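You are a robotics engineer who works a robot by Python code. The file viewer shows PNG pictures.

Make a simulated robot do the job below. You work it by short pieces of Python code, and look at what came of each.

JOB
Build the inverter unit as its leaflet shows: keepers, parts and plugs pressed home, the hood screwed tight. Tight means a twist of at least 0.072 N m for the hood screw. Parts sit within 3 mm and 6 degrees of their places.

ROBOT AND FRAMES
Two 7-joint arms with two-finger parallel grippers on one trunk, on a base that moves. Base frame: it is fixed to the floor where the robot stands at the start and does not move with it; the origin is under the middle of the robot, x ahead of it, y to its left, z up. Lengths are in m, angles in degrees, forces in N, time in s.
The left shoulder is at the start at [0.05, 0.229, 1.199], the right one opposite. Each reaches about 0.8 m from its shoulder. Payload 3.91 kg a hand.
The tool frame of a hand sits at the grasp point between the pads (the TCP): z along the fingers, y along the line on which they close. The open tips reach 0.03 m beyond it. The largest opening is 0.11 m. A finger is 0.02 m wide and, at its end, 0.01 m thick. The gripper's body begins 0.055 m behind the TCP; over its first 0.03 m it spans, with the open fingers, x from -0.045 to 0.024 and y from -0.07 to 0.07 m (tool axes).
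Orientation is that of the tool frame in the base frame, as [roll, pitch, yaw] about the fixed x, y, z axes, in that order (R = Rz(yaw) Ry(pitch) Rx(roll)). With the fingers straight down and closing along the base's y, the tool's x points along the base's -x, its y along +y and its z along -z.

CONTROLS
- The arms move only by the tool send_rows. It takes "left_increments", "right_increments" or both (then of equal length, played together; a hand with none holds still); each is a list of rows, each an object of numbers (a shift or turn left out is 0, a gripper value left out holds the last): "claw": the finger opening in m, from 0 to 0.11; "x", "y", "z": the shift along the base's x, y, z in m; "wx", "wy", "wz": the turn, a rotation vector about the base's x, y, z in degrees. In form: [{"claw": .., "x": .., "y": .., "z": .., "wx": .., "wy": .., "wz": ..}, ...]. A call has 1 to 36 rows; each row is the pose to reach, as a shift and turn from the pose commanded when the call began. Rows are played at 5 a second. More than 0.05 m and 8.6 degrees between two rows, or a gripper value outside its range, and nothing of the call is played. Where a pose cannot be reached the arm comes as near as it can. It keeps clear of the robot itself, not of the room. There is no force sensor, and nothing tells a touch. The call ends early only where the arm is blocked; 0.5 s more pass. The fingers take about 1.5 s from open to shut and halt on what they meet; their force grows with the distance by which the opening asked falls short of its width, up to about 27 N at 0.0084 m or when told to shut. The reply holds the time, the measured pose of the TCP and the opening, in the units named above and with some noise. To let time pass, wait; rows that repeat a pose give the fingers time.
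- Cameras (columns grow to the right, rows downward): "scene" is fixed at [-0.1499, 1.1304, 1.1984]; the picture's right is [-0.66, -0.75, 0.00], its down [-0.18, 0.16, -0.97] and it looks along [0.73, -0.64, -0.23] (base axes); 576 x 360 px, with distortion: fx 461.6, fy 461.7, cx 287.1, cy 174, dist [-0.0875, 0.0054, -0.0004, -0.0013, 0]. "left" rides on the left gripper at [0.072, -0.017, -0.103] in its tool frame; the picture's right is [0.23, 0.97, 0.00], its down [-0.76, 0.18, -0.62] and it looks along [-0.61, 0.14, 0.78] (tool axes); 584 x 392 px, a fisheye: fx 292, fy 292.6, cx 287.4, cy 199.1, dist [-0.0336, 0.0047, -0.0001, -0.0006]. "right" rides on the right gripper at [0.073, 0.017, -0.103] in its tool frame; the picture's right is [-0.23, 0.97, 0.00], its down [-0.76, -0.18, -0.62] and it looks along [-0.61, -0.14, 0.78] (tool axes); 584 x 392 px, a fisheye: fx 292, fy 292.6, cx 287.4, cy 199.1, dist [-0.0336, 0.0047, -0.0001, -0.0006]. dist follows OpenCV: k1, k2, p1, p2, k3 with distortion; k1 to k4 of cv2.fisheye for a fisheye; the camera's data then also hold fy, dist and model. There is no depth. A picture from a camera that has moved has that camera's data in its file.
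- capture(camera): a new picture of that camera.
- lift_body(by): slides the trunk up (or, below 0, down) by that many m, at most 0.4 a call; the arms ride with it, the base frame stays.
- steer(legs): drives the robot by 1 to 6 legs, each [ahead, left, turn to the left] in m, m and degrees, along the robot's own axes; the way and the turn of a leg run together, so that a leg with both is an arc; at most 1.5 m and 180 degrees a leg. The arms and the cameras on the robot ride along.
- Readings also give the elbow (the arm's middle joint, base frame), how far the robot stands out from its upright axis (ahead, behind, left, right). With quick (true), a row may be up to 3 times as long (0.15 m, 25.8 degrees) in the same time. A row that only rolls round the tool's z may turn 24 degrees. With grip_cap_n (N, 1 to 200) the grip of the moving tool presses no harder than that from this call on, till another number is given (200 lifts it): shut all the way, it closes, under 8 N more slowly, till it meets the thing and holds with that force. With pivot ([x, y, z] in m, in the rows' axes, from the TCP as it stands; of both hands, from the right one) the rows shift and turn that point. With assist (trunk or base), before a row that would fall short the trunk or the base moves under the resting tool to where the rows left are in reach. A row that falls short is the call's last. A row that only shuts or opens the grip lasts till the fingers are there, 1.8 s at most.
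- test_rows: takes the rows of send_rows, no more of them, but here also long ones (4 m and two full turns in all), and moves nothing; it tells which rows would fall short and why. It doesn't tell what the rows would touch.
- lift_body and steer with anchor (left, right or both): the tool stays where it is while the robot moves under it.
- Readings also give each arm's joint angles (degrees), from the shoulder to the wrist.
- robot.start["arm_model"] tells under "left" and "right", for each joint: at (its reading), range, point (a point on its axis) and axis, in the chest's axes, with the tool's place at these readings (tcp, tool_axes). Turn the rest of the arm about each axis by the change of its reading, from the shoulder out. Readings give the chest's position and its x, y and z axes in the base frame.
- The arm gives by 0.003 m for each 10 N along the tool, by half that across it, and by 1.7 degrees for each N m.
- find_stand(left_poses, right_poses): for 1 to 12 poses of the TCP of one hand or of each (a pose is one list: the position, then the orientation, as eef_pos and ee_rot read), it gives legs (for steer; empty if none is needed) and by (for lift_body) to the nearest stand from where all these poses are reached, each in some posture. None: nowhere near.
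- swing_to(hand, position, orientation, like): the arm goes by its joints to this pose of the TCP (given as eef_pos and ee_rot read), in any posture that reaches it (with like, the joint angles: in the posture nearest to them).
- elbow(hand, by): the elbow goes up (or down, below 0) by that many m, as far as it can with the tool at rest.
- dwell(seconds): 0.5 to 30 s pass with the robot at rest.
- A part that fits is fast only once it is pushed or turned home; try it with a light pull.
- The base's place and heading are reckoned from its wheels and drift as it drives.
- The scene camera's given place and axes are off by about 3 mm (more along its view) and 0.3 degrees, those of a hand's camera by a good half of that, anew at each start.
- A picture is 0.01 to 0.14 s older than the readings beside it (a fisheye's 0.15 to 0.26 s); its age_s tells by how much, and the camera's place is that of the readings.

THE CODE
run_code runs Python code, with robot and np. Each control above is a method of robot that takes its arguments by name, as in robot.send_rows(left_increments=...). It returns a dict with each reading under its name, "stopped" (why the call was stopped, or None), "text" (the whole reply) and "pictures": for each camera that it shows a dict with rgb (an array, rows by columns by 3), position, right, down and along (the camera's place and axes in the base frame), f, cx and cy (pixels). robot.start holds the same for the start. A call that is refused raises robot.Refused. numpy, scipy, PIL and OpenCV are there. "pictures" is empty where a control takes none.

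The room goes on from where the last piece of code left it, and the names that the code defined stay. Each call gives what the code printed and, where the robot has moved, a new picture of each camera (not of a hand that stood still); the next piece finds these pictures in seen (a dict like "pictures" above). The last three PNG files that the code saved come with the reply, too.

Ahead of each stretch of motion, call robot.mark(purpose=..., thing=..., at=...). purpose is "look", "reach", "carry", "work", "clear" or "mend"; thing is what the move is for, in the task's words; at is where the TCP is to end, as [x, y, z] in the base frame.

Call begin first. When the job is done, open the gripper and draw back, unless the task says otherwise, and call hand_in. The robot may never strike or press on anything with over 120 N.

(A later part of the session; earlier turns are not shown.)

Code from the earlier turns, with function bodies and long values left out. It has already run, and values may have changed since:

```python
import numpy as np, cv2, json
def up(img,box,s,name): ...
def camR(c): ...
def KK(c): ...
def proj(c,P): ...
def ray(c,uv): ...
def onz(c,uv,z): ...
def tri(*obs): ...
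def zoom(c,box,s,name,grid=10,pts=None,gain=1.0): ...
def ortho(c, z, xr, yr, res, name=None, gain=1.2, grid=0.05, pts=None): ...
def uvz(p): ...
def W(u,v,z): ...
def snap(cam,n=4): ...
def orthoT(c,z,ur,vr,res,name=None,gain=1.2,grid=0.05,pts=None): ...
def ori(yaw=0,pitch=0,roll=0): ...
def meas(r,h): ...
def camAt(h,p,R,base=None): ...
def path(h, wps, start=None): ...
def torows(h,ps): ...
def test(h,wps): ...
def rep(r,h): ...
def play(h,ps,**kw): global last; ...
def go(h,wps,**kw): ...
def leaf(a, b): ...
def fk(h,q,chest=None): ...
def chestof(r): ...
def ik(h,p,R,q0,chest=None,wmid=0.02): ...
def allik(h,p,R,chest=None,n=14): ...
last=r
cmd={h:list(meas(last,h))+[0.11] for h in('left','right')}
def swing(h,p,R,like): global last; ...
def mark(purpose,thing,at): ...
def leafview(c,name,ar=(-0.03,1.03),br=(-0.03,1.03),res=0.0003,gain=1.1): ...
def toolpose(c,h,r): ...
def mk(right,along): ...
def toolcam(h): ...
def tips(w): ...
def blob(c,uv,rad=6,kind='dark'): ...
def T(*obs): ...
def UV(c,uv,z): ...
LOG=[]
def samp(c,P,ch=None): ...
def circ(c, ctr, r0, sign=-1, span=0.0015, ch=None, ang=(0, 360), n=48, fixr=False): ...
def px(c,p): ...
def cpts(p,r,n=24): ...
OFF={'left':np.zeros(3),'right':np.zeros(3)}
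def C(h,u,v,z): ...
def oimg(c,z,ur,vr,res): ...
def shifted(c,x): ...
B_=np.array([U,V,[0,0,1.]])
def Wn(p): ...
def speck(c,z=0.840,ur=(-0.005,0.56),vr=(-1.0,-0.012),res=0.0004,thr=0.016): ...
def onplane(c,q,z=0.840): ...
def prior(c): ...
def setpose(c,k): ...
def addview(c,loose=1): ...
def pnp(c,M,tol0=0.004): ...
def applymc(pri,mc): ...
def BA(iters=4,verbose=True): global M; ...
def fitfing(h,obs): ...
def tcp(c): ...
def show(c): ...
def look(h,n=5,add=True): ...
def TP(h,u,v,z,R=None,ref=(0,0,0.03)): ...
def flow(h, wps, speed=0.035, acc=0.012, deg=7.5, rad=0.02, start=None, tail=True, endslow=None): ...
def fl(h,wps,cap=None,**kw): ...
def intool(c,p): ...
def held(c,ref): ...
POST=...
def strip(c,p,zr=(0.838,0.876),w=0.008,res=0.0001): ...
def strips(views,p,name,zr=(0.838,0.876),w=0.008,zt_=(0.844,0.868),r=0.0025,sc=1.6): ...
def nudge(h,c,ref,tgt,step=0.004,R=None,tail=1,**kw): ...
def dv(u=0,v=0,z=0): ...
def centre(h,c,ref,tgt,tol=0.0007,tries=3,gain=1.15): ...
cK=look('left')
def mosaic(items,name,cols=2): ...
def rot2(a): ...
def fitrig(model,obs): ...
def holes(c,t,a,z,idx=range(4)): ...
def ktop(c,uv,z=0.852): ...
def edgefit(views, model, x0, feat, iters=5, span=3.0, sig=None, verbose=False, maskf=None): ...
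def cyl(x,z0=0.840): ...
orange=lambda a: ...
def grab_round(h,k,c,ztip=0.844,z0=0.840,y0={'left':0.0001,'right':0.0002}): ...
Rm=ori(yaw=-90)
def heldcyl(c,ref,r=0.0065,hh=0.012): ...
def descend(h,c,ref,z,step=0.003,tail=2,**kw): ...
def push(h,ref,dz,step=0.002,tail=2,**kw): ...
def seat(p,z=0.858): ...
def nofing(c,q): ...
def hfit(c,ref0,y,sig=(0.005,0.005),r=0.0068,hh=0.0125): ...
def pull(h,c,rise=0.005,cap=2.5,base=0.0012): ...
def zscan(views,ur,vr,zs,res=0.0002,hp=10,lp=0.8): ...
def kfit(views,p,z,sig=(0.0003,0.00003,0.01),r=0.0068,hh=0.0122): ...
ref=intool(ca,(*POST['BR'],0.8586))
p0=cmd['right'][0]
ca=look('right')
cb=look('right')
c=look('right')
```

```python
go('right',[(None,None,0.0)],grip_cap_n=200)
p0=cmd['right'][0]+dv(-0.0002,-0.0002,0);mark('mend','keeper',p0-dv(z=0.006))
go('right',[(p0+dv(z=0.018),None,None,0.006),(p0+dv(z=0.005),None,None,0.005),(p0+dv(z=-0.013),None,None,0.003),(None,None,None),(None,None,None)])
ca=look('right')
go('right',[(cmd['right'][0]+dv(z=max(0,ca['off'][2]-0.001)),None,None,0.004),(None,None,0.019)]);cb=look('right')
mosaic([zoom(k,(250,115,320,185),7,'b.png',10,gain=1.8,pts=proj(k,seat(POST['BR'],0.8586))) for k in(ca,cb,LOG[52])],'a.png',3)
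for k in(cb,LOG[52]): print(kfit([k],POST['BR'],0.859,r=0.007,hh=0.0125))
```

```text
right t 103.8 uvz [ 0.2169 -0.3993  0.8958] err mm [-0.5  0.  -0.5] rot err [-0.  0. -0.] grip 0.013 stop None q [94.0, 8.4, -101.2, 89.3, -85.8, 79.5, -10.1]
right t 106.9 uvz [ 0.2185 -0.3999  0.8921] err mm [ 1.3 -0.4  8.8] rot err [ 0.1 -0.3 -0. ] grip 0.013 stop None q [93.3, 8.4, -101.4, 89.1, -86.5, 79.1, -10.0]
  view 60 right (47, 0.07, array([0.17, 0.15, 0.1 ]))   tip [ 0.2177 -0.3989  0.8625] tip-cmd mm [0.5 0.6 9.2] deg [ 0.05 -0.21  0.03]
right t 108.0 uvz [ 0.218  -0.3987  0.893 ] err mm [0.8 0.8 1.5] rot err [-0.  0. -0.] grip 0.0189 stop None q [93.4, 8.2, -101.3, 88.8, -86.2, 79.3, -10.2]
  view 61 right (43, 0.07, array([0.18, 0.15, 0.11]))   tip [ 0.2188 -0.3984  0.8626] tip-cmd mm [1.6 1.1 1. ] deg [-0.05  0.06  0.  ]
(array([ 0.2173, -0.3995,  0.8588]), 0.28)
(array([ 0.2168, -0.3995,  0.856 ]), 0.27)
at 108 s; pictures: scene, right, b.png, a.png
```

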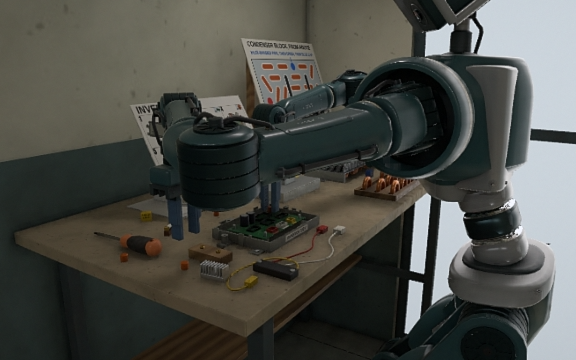

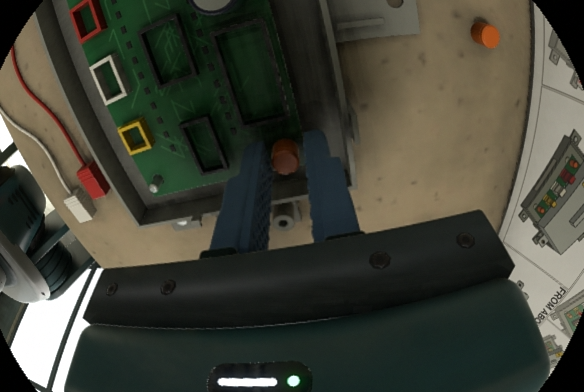

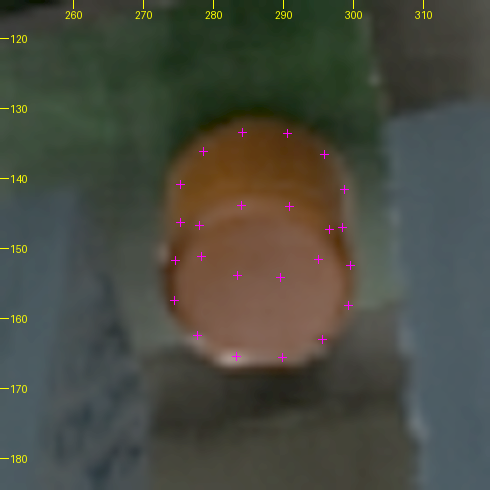

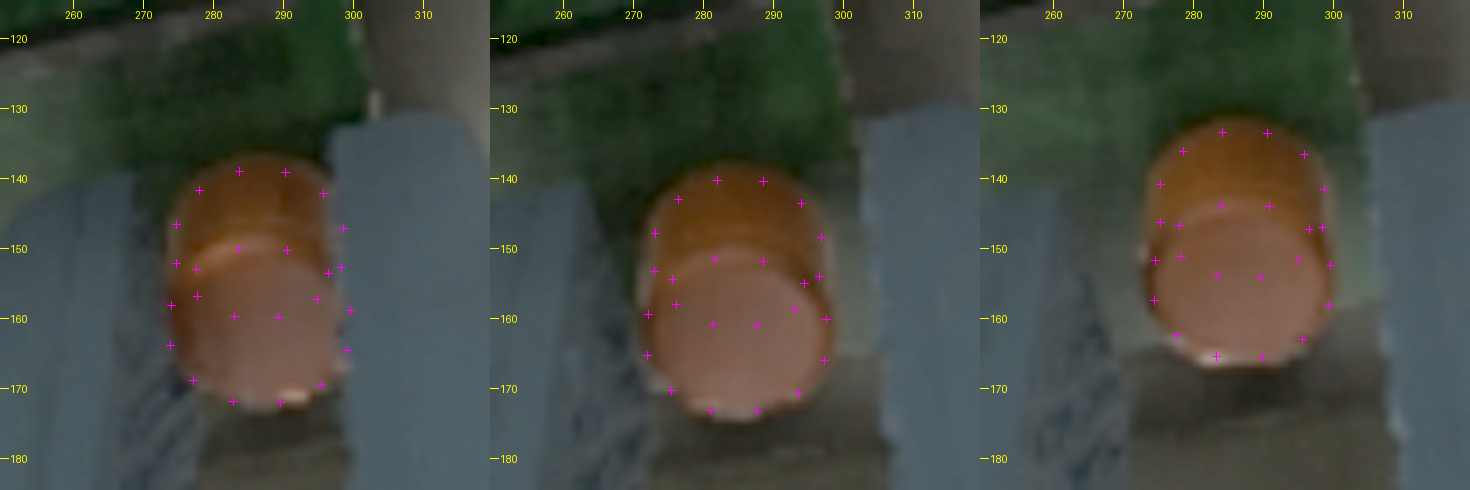

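```python
mark('work','keeper',cmd['right'][0]+dv(z=0.006))
go('right',[(cmd['right'][0]+dv(-0.0006,-0.0005,0),None,0.009)],grip_cap_n=1)
if last['right_grip_width']>0.0142: go('right',[(None,None,0.005)])
ca=look('right')
go('right',[(cmd['right'][0]+dv(z=0.006),None,None,0.002),(None,None,None),(None,None,None)]);c=look('right')
mosaic([zoom(k,(250,115,320,185),9,'b.png',10,gain=1.8,pts=proj(k,seat(POST['BR'],0.8586))) for k in(ca,c)],'a.png',2)
```

```text
right t 108.8 uvz [ 0.2155 -0.4001  0.8915] err mm [-1.1 -0.1  0. ] rot err [-0.  0. -0.] grip 0.0139 stop None q [93.4, 8.5, -101.3, 89.2, -86.3, 79.3, -10.1]
  view 62 right (48, 0.07, array([0.17, 0.15, 0.11]))   tip [ 0.2177 -0.3997  0.8627] tip-cmd mm [1.1 0.3 1.2] deg [-0.07  0.11  0.03]
right t 109.9 uvz [ 0.2163 -0.3992  0.8977] err mm [-0.3  0.8  0.2] rot err [-0.2 -0.2  0.1] grip 0.014 stop None q [95.6, 8.3, -102.0, 89.6, -84.4, 79.1, -9.8]
  view 63 right (50, 0.07, array([0.18, 0.15, 0.1 ]))   tip [ 0.217  -0.3988  0.8689] tip-cmd mm [0.4 1.2 1.3] deg [-0.16 -0.1   0.  ]
at 110 s; pictures: scene, right, b.png, a.png
```

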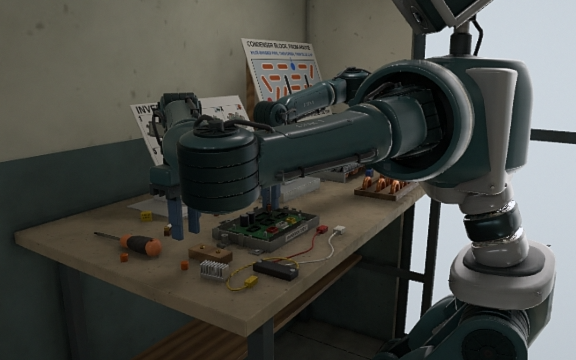

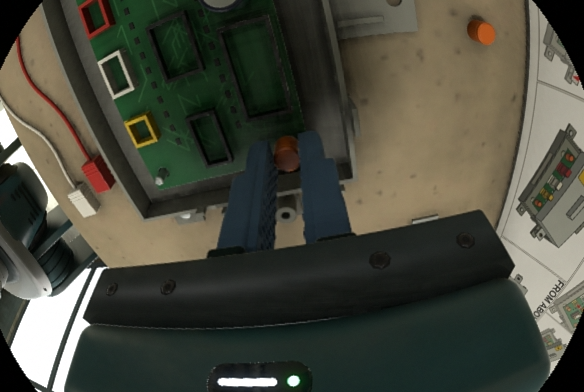

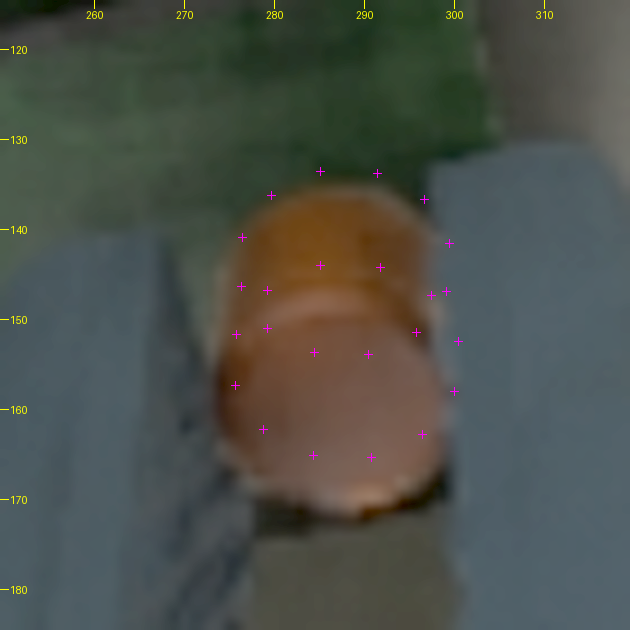

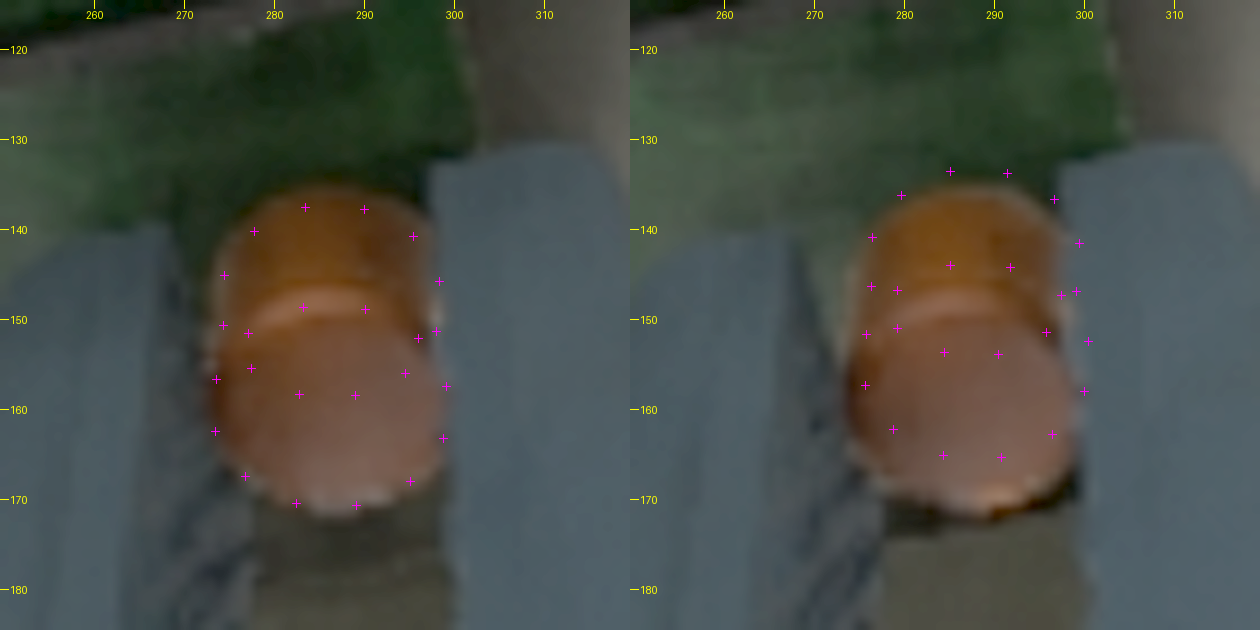

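```python
go('right',[(None,None,0.0)],grip_cap_n=200)
p0=cmd['right'][0]+dv(0.0002,-0.0003,0);mark('mend','keeper',p0-dv(z=0.006))
go('right',[(p0+dv(z=0.012),None,None,0.006),(p0+dv(z=0.004),None,None,0.004),(p0+dv(z=-0.017),None,None,0.003),(None,None,None)])
ca=look('right')
go('right',[(cmd['right'][0]+dv(z=-0.0045),None,None,0.0015),(None,None,None),(None,None,None)]);cb=look('right')
mosaic([zoom(k,(250,115,320,185),9,'b.png',10,gain=1.8,pts=proj(k,seat(POST['BR'],0.8586))) for k in(ca,cb)],'a.png',2)
```

```text
right t 110.5 uvz [ 0.2163 -0.399   0.8976] err mm [-0.3  1.   0.1] rot err [-0.2 -0.3 -0.2] grip 0.013 stop None q [95.6, 8.2, -102.0, 89.6, -84.5, 79.1, -9.7]
right t 113.3 uvz [ 0.2184 -0.3988  0.891 ] err mm [ 1.6  1.5 10.5] rot err [ 0.1 -0.3 -0.1] grip 0.013 stop None q [94.5, 8.1, -102.5, 89.1, -85.4, 78.3, -9.9]
  view 64 right (48, 0.06, array([0.17, 0.16, 0.11]))   tip [ 0.2178 -0.3987  0.8615] tip-cmd mm [ 1.   1.6 11. ] deg [-0.05 -0.3  -0.11]
right t 114.4 uvz [ 0.2182 -0.3989  0.8878] err mm [ 1.4  1.4 11.8] rot err [ 0.1 -0.2 -0.1] grip 0.0128 stop None q [94.3, 8.1, -102.5, 89.0, -85.5, 78.2, -10.1]
  view 65 right (45, 0.07, array([0.17, 0.15, 0.11]))   tip [ 0.2177 -0.3984  0.8591] tip-cmd mm [ 0.9  1.9 13.1] deg [ 0.04 -0.28 -0.03]
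at 114 s; pictures: scene, right, b.png, a.png
```

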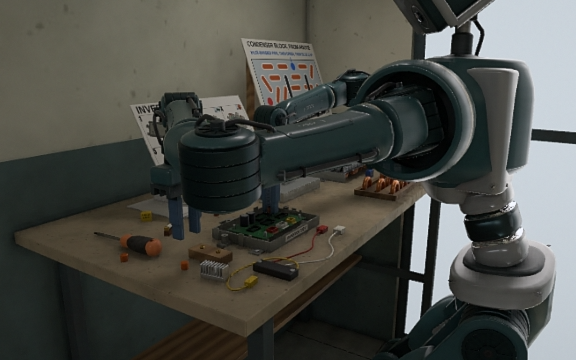

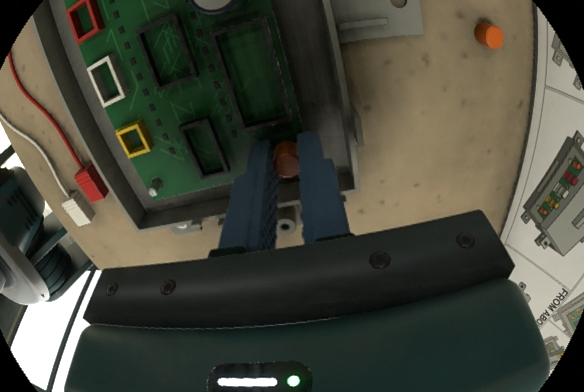

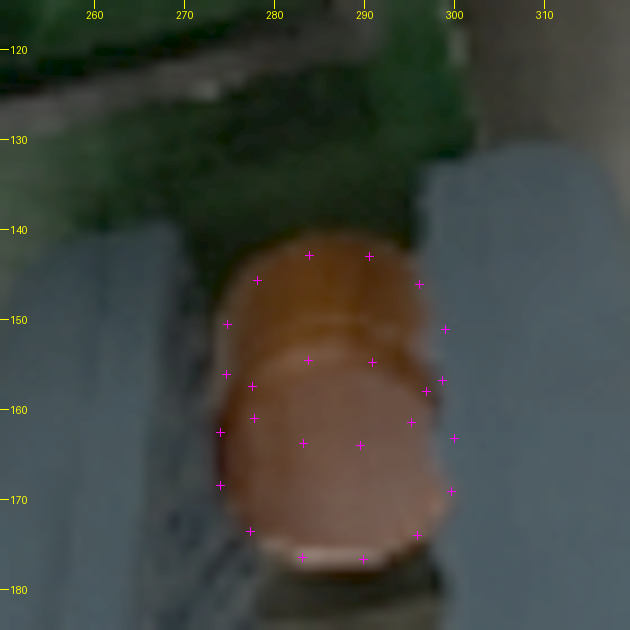

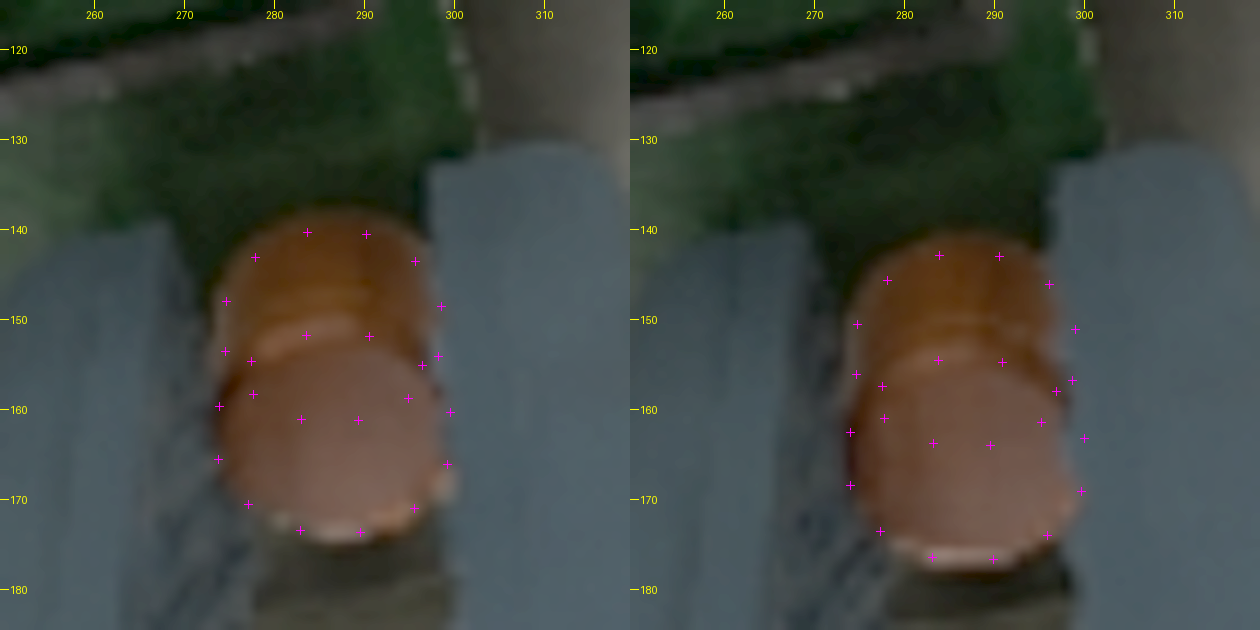

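```python
go('right',[(cmd['right'][0]+dv(0.0004,0.0006,0.012),None,None,0.006),(None,None,0.019),(cmd['right'][0]+dv(0.0004,0.0006,0.031),None,None,0.008),(None,None,0.0)])
cf=look('right');print(uvz(cmd['right'][0]))
mark('work','keeper',W(*POST['BR'],0.901))
zc=uvz(cmd['right'][0])[2]-0.03
for zt_ in(0.868,0.862,0.856,0.850):
    go('right',[(cmd['right'][0]+dv(z=zt_-(uvz(cmd['right'][0])[2]-0.03)),None,None,0.003),(None,None,None),(None,None,None)]);c=look('right')
zoom(c,(240,100,330,190),8,'a.png',10,gain=1.8,pts=proj(c,seat(POST['BR'],0.8586)))
```

```text
right t 116.9 uvz [ 0.218  -0.3993  0.9071] err mm [0.8 0.4 0.1] rot err [-0.1 -0.1 -0.2] grip 0.0 stop None q [96.2, 8.6, -101.0, 89.7, -83.8, 80.1, -10.0]
  view 66 right (55, 0.08, array([0.18, 0.15, 0.11]))   tip [ 0.2176 -0.3993  0.8782] tip-cmd mm [0.4 0.4 1.1] deg [-0.09 -0.08 -0.06]
[ 0.2172 -0.3997  0.907 ]
right t 118.0 uvz [ 0.2179 -0.4002  0.9017] err mm [ 0.7 -0.5  3.7] rot err [-0.  -0.2 -0.2] grip 0.0 stop None q [95.6, 8.5, -101.4, 89.5, -84.5, 79.5, -10.0]
  view 67 right (55, 0.09, array([0.18, 0.15, 0.11]))   tip [ 0.218  -0.3995  0.8724] tip-cmd mm [0.8 0.2 4.4] deg [-0.03 -0.21 -0.08]
right t 119.0 uvz [ 0.2178 -0.4     0.9016] err mm [ 0.6 -0.3  9.6] rot err [-0.1 -0.3 -0.1] grip 0.0 stop None q [95.5, 8.3, -101.4, 89.4, -84.7, 79.6, -9.9]
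  view 68 right (54, 0.08, array([0.19, 0.15, 0.11]))   tip [ 0.218  -0.3993  0.8723] tip-cmd mm [ 0.8  0.4 10.2] deg [-0.06 -0.39 -0.12]
right t 119.9 uvz [ 0.2178 -0.3998  0.9015] err mm [ 0.6 -0.1 15.5] rot err [ 0.  -0.4 -0.1] grip 0.0 stop None q [95.4, 8.3, -101.4, 89.3, -84.8, 79.4, -10.0]
  view 69 right (53, 0.06, array([0.18, 0.15, 0.1 ]))   tip [ 0.218  -0.399   0.8721] tip-cmd mm [ 0.8  0.7 16.1] deg [ 0.01 -0.51 -0.1 ]
right t 120.8 uvz [ 0.2178 -0.3997  0.9014] err mm [ 0.6  0.  21.4] rot err [ 0.2 -0.6 -0.3] grip 0.0 stop None q [95.3, 8.3, -101.4, 89.2, -84.9, 79.4, -10.0]
  view 70 right (53, 0.08, array([0.18, 0.15, 0.1 ]))   tip [ 0.2181 -0.3989  0.872 ] tip-cmd mm [ 0.9  0.8 22. ] deg [ 0.05 -0.66 -0.13]
at 121 s; pictures: scene, right, a.png
```

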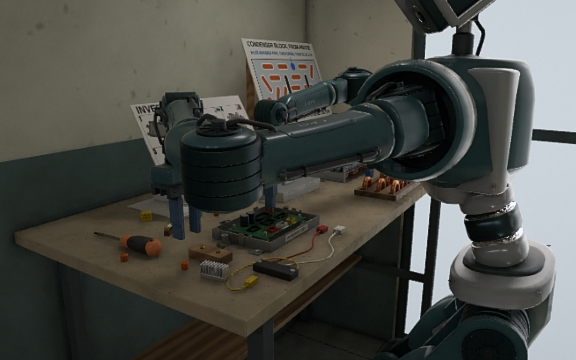

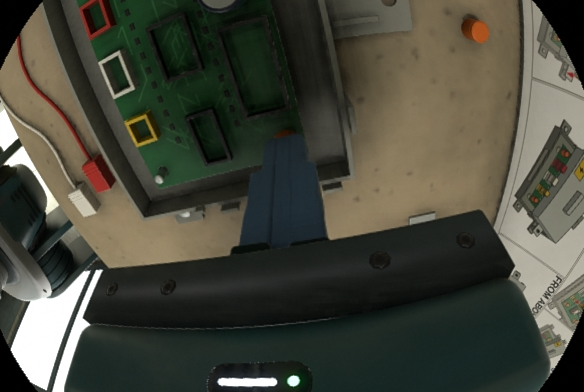

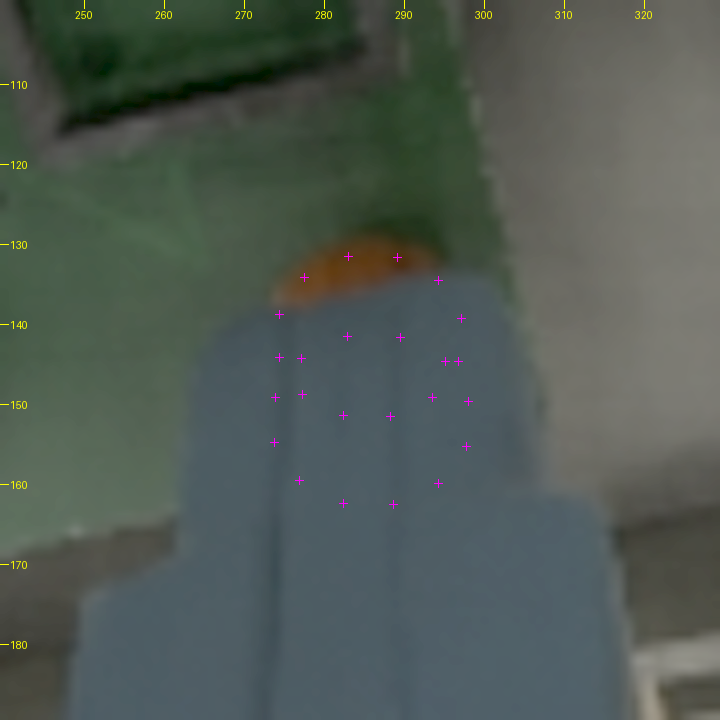

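```python
def settip(h,z): return cmd[h][0]+dv(z=z-(uvz(cmd[h][0]+cmd[h][1].apply([0,0,0.03]))[2]))
mark('work','keeper',settip('right',0.869))
go('right',[(settip('right',0.875),None,None,0.008),(None,None,0.02),(settip('right',0.8625)+dv(-0.0003,0,0),None,None,0.005),(None,None,None)])
go('right',[(None,None,0.009)],grip_cap_n=1)
if last['right_grip_width']>0.0142: go('right',[(None,None,0.005)])
ca=look('right')
go('right',[(cmd['right'][0]+dv(z=0.006),None,None,0.002),(None,None,None),(None,None,None)]);c=look('right')
mosaic([zoom(k,(250,115,320,185),9,'b.png',10,gain=1.8,pts=proj(k,seat(POST['BR'],0.8586))) for k in(ca,c)],'a.png',2)
```

```text
right t 123.2 uvz [ 0.2173 -0.3992  0.8919] err mm [ 0.4  0.5 -0.6] rot err [ 0.1  0.1 -0.1] grip 0.0201 stop None q [94.6, 8.5, -101.7, 89.5, -85.2, 78.9, -10.0]
right t 124.2 uvz [ 0.2175 -0.3993  0.8921] err mm [ 0.6  0.4 -0.4] rot err [ 0.1  0.1 -0.1] grip 0.0132 stop None q [94.6, 8.5, -101.7, 89.5, -85.1, 79.0, -10.0]
  view 71 right (48, 0.07, array([0.17, 0.15, 0.11]))   tip [ 0.2177 -0.3992  0.8641] tip-cmd mm [0.8 0.5 1.6] deg [ 0.15  0.08 -0.07]
right t 125.3 uvz [ 0.2173 -0.4     0.8979] err mm [ 0.4 -0.3 -0.6] rot err [-0.1  0.2 -0. ] grip 0.0138 stop None q [95.0, 8.6, -101.3, 89.5, -84.7, 79.5, -10.1]
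  view 72 right (49, 0.06, array([0.17, 0.15, 0.11]))   tip [ 0.2178 -0.3994  0.868 ] tip-cmd mm [ 0.9  0.3 -0.5] deg [ 0.09  0.11 -0.03]
at 125 s; pictures: scene, right, b.png, a.png
```

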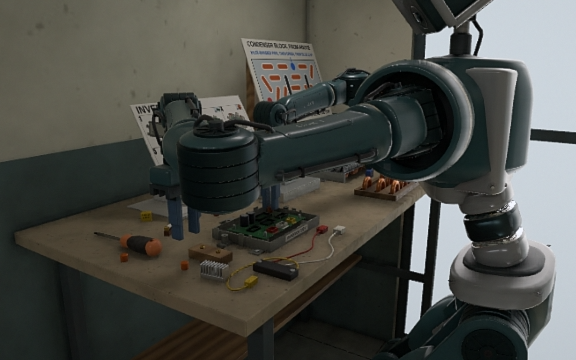

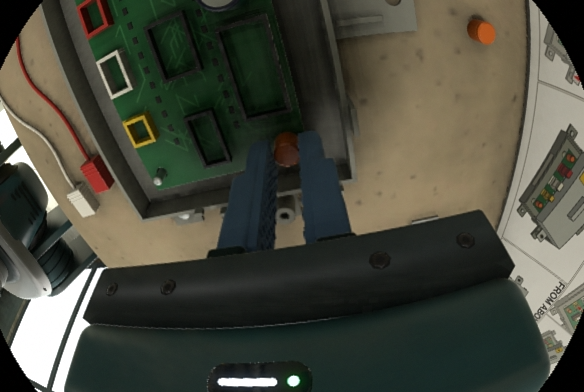

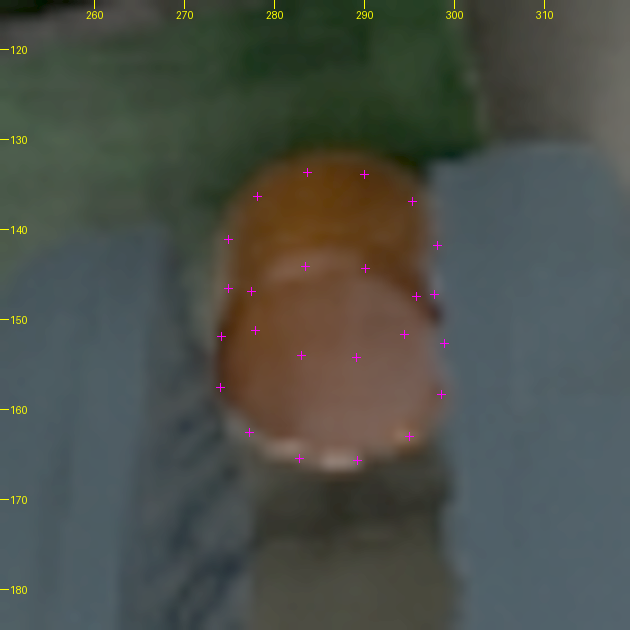

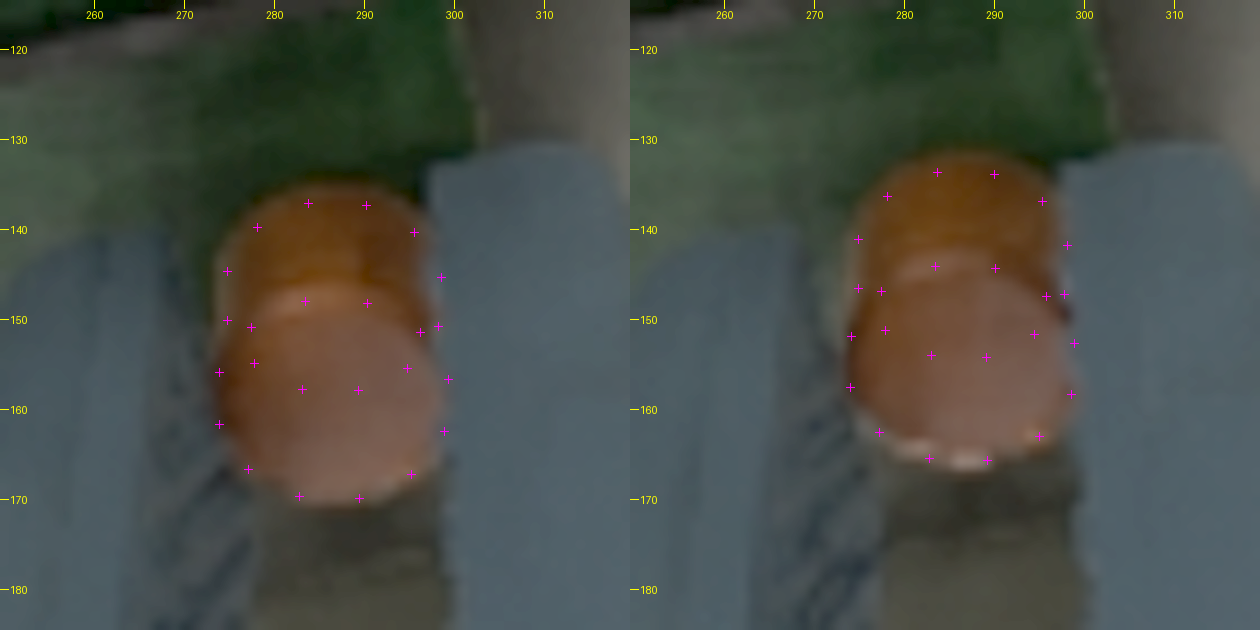

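```python
mosaic([zoom(LOG[11],(70,175,150,245),9,'b.png',10,gain=1.6),zoom(LOG[18],(25,190,85,245),11,'b.png',10,gain=1.6)],'a.png',2)
def box(x,z0=0.840):
    # x: u,v,yaw(rad),half u,half v,height
    R=rot2(np.degrees(x[2]));return np.array([W(*(np.array(x[:2])+R@[a*x[3],b*x[4]]),z0+k*x[5]) for a in(-1,1) for b in(-1,1) for k in(0,1)])
blue=lambda a:(a[...,2]-a[...,0])/(a.sum(2)+30)
xb,e=edgefit([LOG[11],LOG[18],LOG[0],LOG[31]],box,[0.186,-0.928,-0.2,0.009,0.014,0.021],blue,span=4,iters=8,sig=[0.01,0.01,0.5,0.005,0.005,0.005]);print(xb.round(4),np.degrees(xb[2]),e)
mosaic([zoom(k,np.r_[px(k,(xb[0],xb[1],0.85))-30,px(k,(xb[0],xb[1],0.85))+30],7,'c.png',0,gain=1.6,pts=proj(k,box(xb))) for k in(LOG[11],LOG[18],LOG[31])],'b.png',3)
```

```text
[ 0.189  -0.9289  0.0062  0.0078  0.0131  0.0224] 0.35615177712909524 0.16
at 125 s; pictures: a.png, c.png, b.png
```

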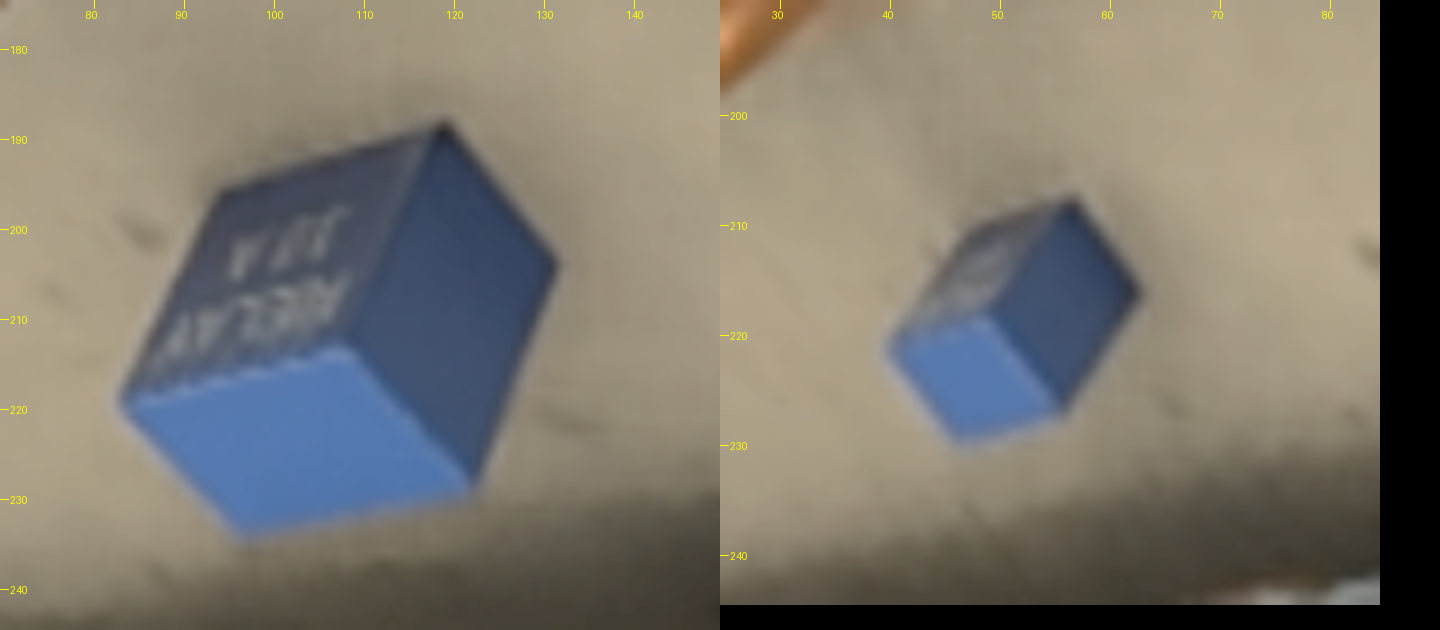

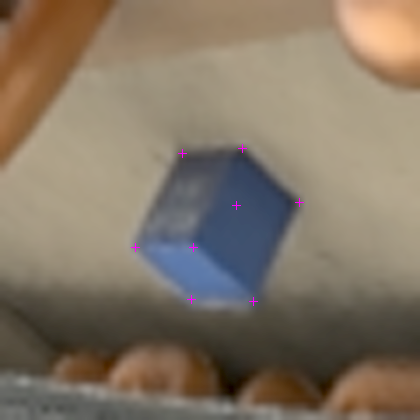

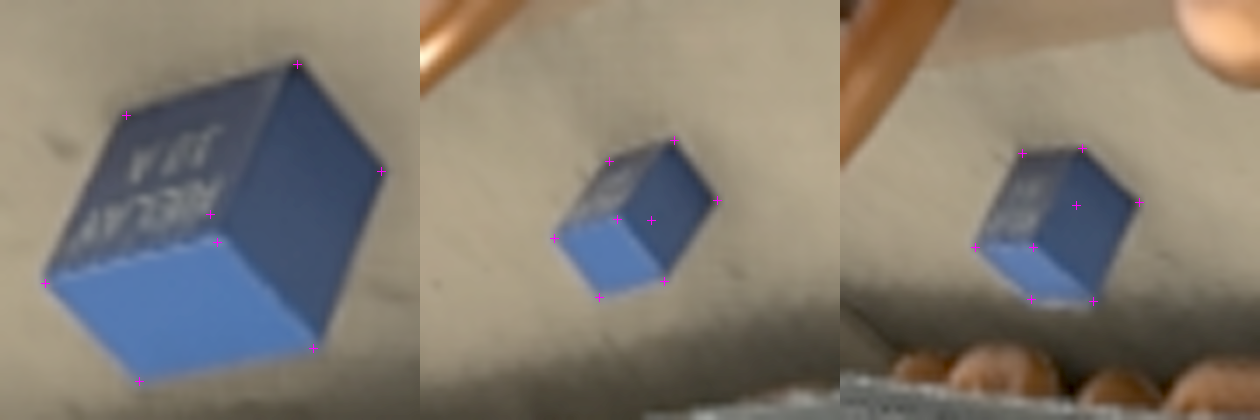

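```python
go('right',[(None,None,0.02)],grip_cap_n=200)
Rb=ori(yaw=0.3,pitch=12);OFF['right']=dv(0.001,-0.0005,0.0015)
p=TP('right',0.185,xb[1],0.90,Rb);p0=cmd['right'][0];mark('clear','keeper',p)
fl('right',[(p0+dv(z=0.055),None,None),(TP('right',0.18,-0.74,0.93,Rb),Rb,0.04),(p,None,None)],rad=0.03,speed=0.042)
cR=look('right')
k1,e=edgefit([cK,LOG[27],LOG[29]],cyl,[0.1874,-0.0928,0.013,0.007],orange,maskf=nofing);print(k1,e)
mark('reach','keeper',TP('left',k1[0],k1[1],0.844))
c2,ref=grab_round('left',k1,cK)
assert 0.010<last['left_grip_width']<0.015
OFF['left']=dv(-0.0005,0.0008,0.0012)
p=TP('left',*POST['FL'],0.872,Rm,ref=ref);mark('carry','keeper',p-dv(z=0.013));p0=cmd['left'][0]
fl('left',[(p0+dv(z=0.055),None,None),(p+dv(z=0.025),Rm,None),(p,None,None)],rad=0.02)
c=look('left');print(held(c,ref))
def heldcyl(c,ref,r=0.007,hh=0.0132):
    b=held(c,ref);return cpts(b,r,12)+cpts(b+[0,0,hh],r,12)
zoom(c,(240,100,340,190),9,'a.png',10,gain=1.5,pts=proj(c,[W(*POST['FL'],z) for z in(0.8586,0.867)]+heldcyl(c,ref)))
```

```text
right t 126.0 uvz [ 0.2185 -0.3993  0.8992] err mm [1.6 0.4 0.7] rot err [0.2 0.2 0. ] grip 0.0207 stop None q [95.1, 8.6, -101.3, 89.4, -84.6, 79.5, -10.2]
right t 130.8 uvz [ 0.1768 -0.9263  0.9262] err mm [-1.   2.1 -1.6] rot err [0.1 0.1 0. ] grip 0.0401 stop None q [98.4, 93.4, -99.0, 105.5, -93.0, 77.8, -167.9]
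  view 73 right (41, 0.07, array([0.37, 0.27, 0.31]))   tip [ 0.1829 -0.9262  0.8984] tip-cmd mm [-1.1  2.1 -0.1] deg [ 0.16  0.14 -0.06]
[ 0.19059642 -0.09008179  0.01469865  0.00616941] 0.22
left t 132.4 uvz [ 0.1883 -0.0884  0.8728] err mm [-2.3  1.8 -1.1] rot err [-0.4 -0.1 -0.1] grip 0.03 stop None q [64.3, 72.0, -70.4, 112.5, 81.2, -88.1, 39.3]
left t 133.2 uvz [ 0.1882 -0.0882  0.8727] err mm [-2.4  2.  -1.2] rot err [-0.4 -0.1 -0.1] grip 0.013 stop None q [64.3, 72.0, -70.4, 112.5, 81.2, -88.1, 39.3]
  view 74 left (23, 0.12, array([0.25, 0.24, 0.18]))   tip [ 0.1877 -0.0888  0.8443] tip-cmd mm [-2.9  1.3  0.3] deg [-0.37  0.08 -0.04]
ref [-0.0029 -0.0012  0.0343]
left t 137.1 uvz [ 0.1357 -0.2597  0.9052] err mm [-1.2  1.6  0.1] rot err [-0.  -0.2  0.2] grip 0.013 stop None q [71.4, 50.3, -74.5, 128.1, 81.2, -97.9, -14.3]
  view 75 left (46, 0.13, array([0.17, 0.22, 0.15]))   tip [ 0.1356 -0.2589  0.8761] tip-cmd mm [-1.3  2.4  1.1] deg [-0.13 -0.1   0.17]
[ 0.1357 -0.2618  0.8719]
at 137 s; pictures: scene, right, left, a.png
```

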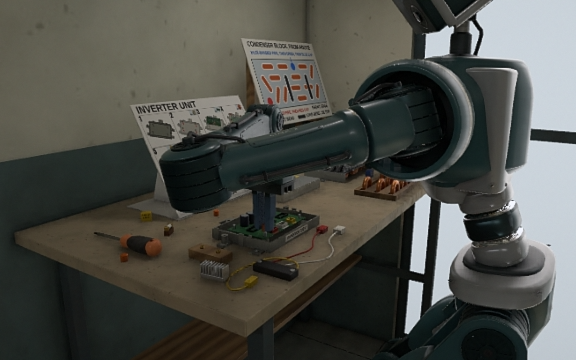

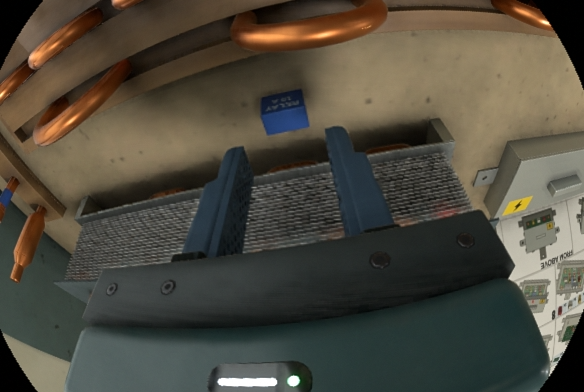

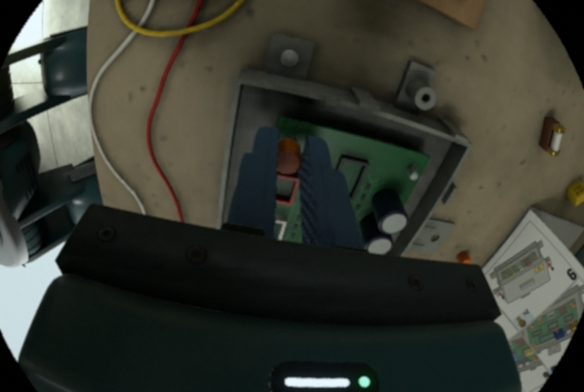

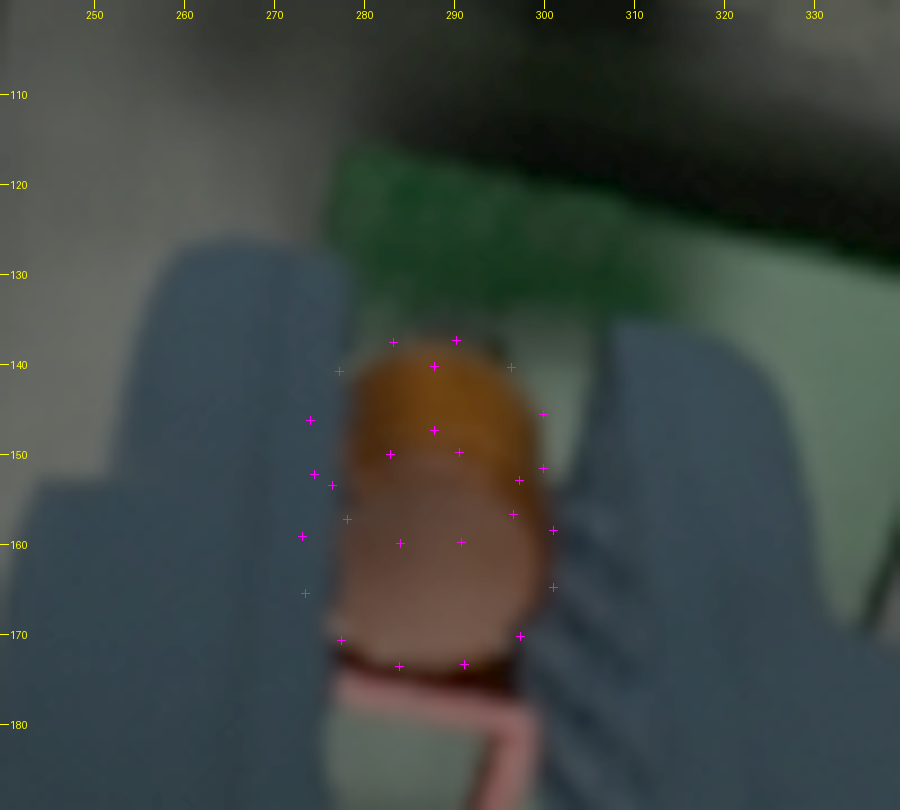

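```python
def tipcmd(h): return uvz(cmd[h][0]+cmd[h][1].apply([0,0,0.03]))
def press_top(h,thing,xy,ztop,wopen,over=0.019,clear=0.005):
    # let go, shut the fingers above the part, press on its top
    o=B_@LOG[-1]['off'];o[:2]=np.clip(o[:2],-0.002,0.002)
    def at(z): return W(xy[0]-o[0],xy[1]-o[1],z-0.001)-cmd[h][1].apply([0,0,0.03])
    mark('work',thing,at(ztop))
    go(h,[(None,None,wopen),(at(ztop+clear),None,None,0.008),(None,None,0.0),(at(ztop-0.001),None,None,0.004),(at(ztop-over),None,None,0.005),(None,None,None),(None,None,None)],grip_cap_n=200)
    return look(h),at
def light_pull(h,thing,at,ztop,zgrip,w,wopen,rise=0.006):
    mark('work',thing,at(zgrip+rise))
    go(h,[(at(ztop+0.004),None,None,0.009),(None,None,wopen),(at(zgrip),None,None,0.007)])
    go(h,[(None,None,max(0,w-0.005))],grip_cap_n=1)
    ca=look(h)
    go(h,[(cmd[h][0]+dv(z=rise),None,None,0.002),(None,None,None),(None,None,None)]);return ca,look(h)
def seat(p,z=0.8586): return cpts((*p,z),0.007,12)+cpts((*p,z+0.0132),0.007,12)
def keeper_home(h,c,ref,k):
    c,e=centre(h,c,ref,(*POST[k],0.869),tol=0.0011,gain=1.0,tries=3)
    assert e<0.0012
    c=descend(h,c,ref,0.857,tail=1)
    if held(c,ref)[2]>0.8625: print('not down');return [c]
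    cp,at=press_top(h,'keeper',POST[k],0.8722,0.02)
    if abs(uvz(tcp(cp)[0])[2]-0.03-0.8722)>0.0015: print('odd height');return [c,cp]
    return [c,*light_pull(h,'keeper',at,0.8722,0.8635,0.014,0.02)]
cs=keeper_home('left',c,ref,'FL')
mosaic([zoom(k,(255,110,325,185),7,'b.png',10,gain=1.8,pts=proj(k,seat(POST['FL']))) for k in cs],'a.png',3)
```

```text
left t 137.7 uvz [ 0.1364 -0.2631  0.9017] err mm [-1.3 -0.2 -0.5] rot err [-0.  -0.2  0.2] grip 0.013 stop None q [71.1, 49.7, -74.8, 127.8, 80.6, -97.7, -14.0]
  view 76 left (44, 0.14, array([0.19, 0.23, 0.15]))   tip [ 0.1358 -0.2601  0.8728] tip-cmd mm [-1.9  2.8  0.7] deg [-0.11 -0.1   0.2 ]
   held [ 0.1359 -0.263   0.8686] miss mm [-0.6  0.4 -0.4]
left t 138.7 uvz [ 0.1366 -0.2617  0.8927] err mm [-1.1  1.2  2.1] rot err [ 0.1 -0.1  0.1] grip 0.013 stop None q [70.1, 49.8, -75.5, 127.3, 79.1, -97.0, -14.6]
  view 77 left (39, 0.16, array([0.18, 0.24, 0.16]))   tip [ 0.1368 -0.2606  0.8638] tip-cmd mm [-0.9  2.3  3.2] deg [ 0.13 -0.21  0.27]
   held [ 0.137  -0.2635  0.8595]
left t 142.2 uvz [ 0.1374 -0.2655  0.9021] err mm [ 0.  -0.1 19.9] rot err [ 0.2 -0.6 -0. ] grip 0.0 stop None q [70.6, 49.0, -74.6, 127.4, 79.8, -97.8, -14.1]
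  view 78 left (42, 0.12, array([0.17, 0.23, 0.15]))   tip [ 0.1367 -0.2653  0.8719] tip-cmd mm [-0.6  0.1 19.7] deg [-0.1  -0.65  0.08]
left t 144.3 uvz [ 0.136  -0.2656  0.8919] err mm [-1.4 -0.2 -0.6] rot err [-0.   0.1 -0.1] grip 0.0201 stop None q [70.7, 49.4, -76.5, 127.3, 79.2, -96.3, -14.1]
left t 145.5 uvz [ 0.1363 -0.2656  0.8922] err mm [-1.1 -0.2 -0.3] rot err [-0.  -0.2  0. ] grip 0.0139 stop None q [70.7, 49.3, -76.5, 127.4, 79.1, -96.4, -14.0]
  view 79 left (38, 0.11, array([0.16, 0.22, 0.14]))   tip [ 0.1367 -0.2642  0.8623] tip-cmd mm [-0.6  1.2 -0.2] deg [-0.1  -0.16  0.04]
left t 146.6 uvz [ 0.1369 -0.2648  0.8973] err mm [-0.5  0.6 -1.2] rot err [ 0.1  0.  -0. ] grip 0.0139 stop None q [71.4, 49.1, -76.0, 127.4, 80.2, -97.2, -13.8]
  view 80 left (40, 0.13, array([0.17, 0.24, 0.15]))   tip [ 0.1365 -0.2647  0.8685] tip-cmd mm [-0.9  0.7 -0. ] deg [0.01 0.02 0.01]
at 147 s; pictures: scene, left, b.png, a.png
```

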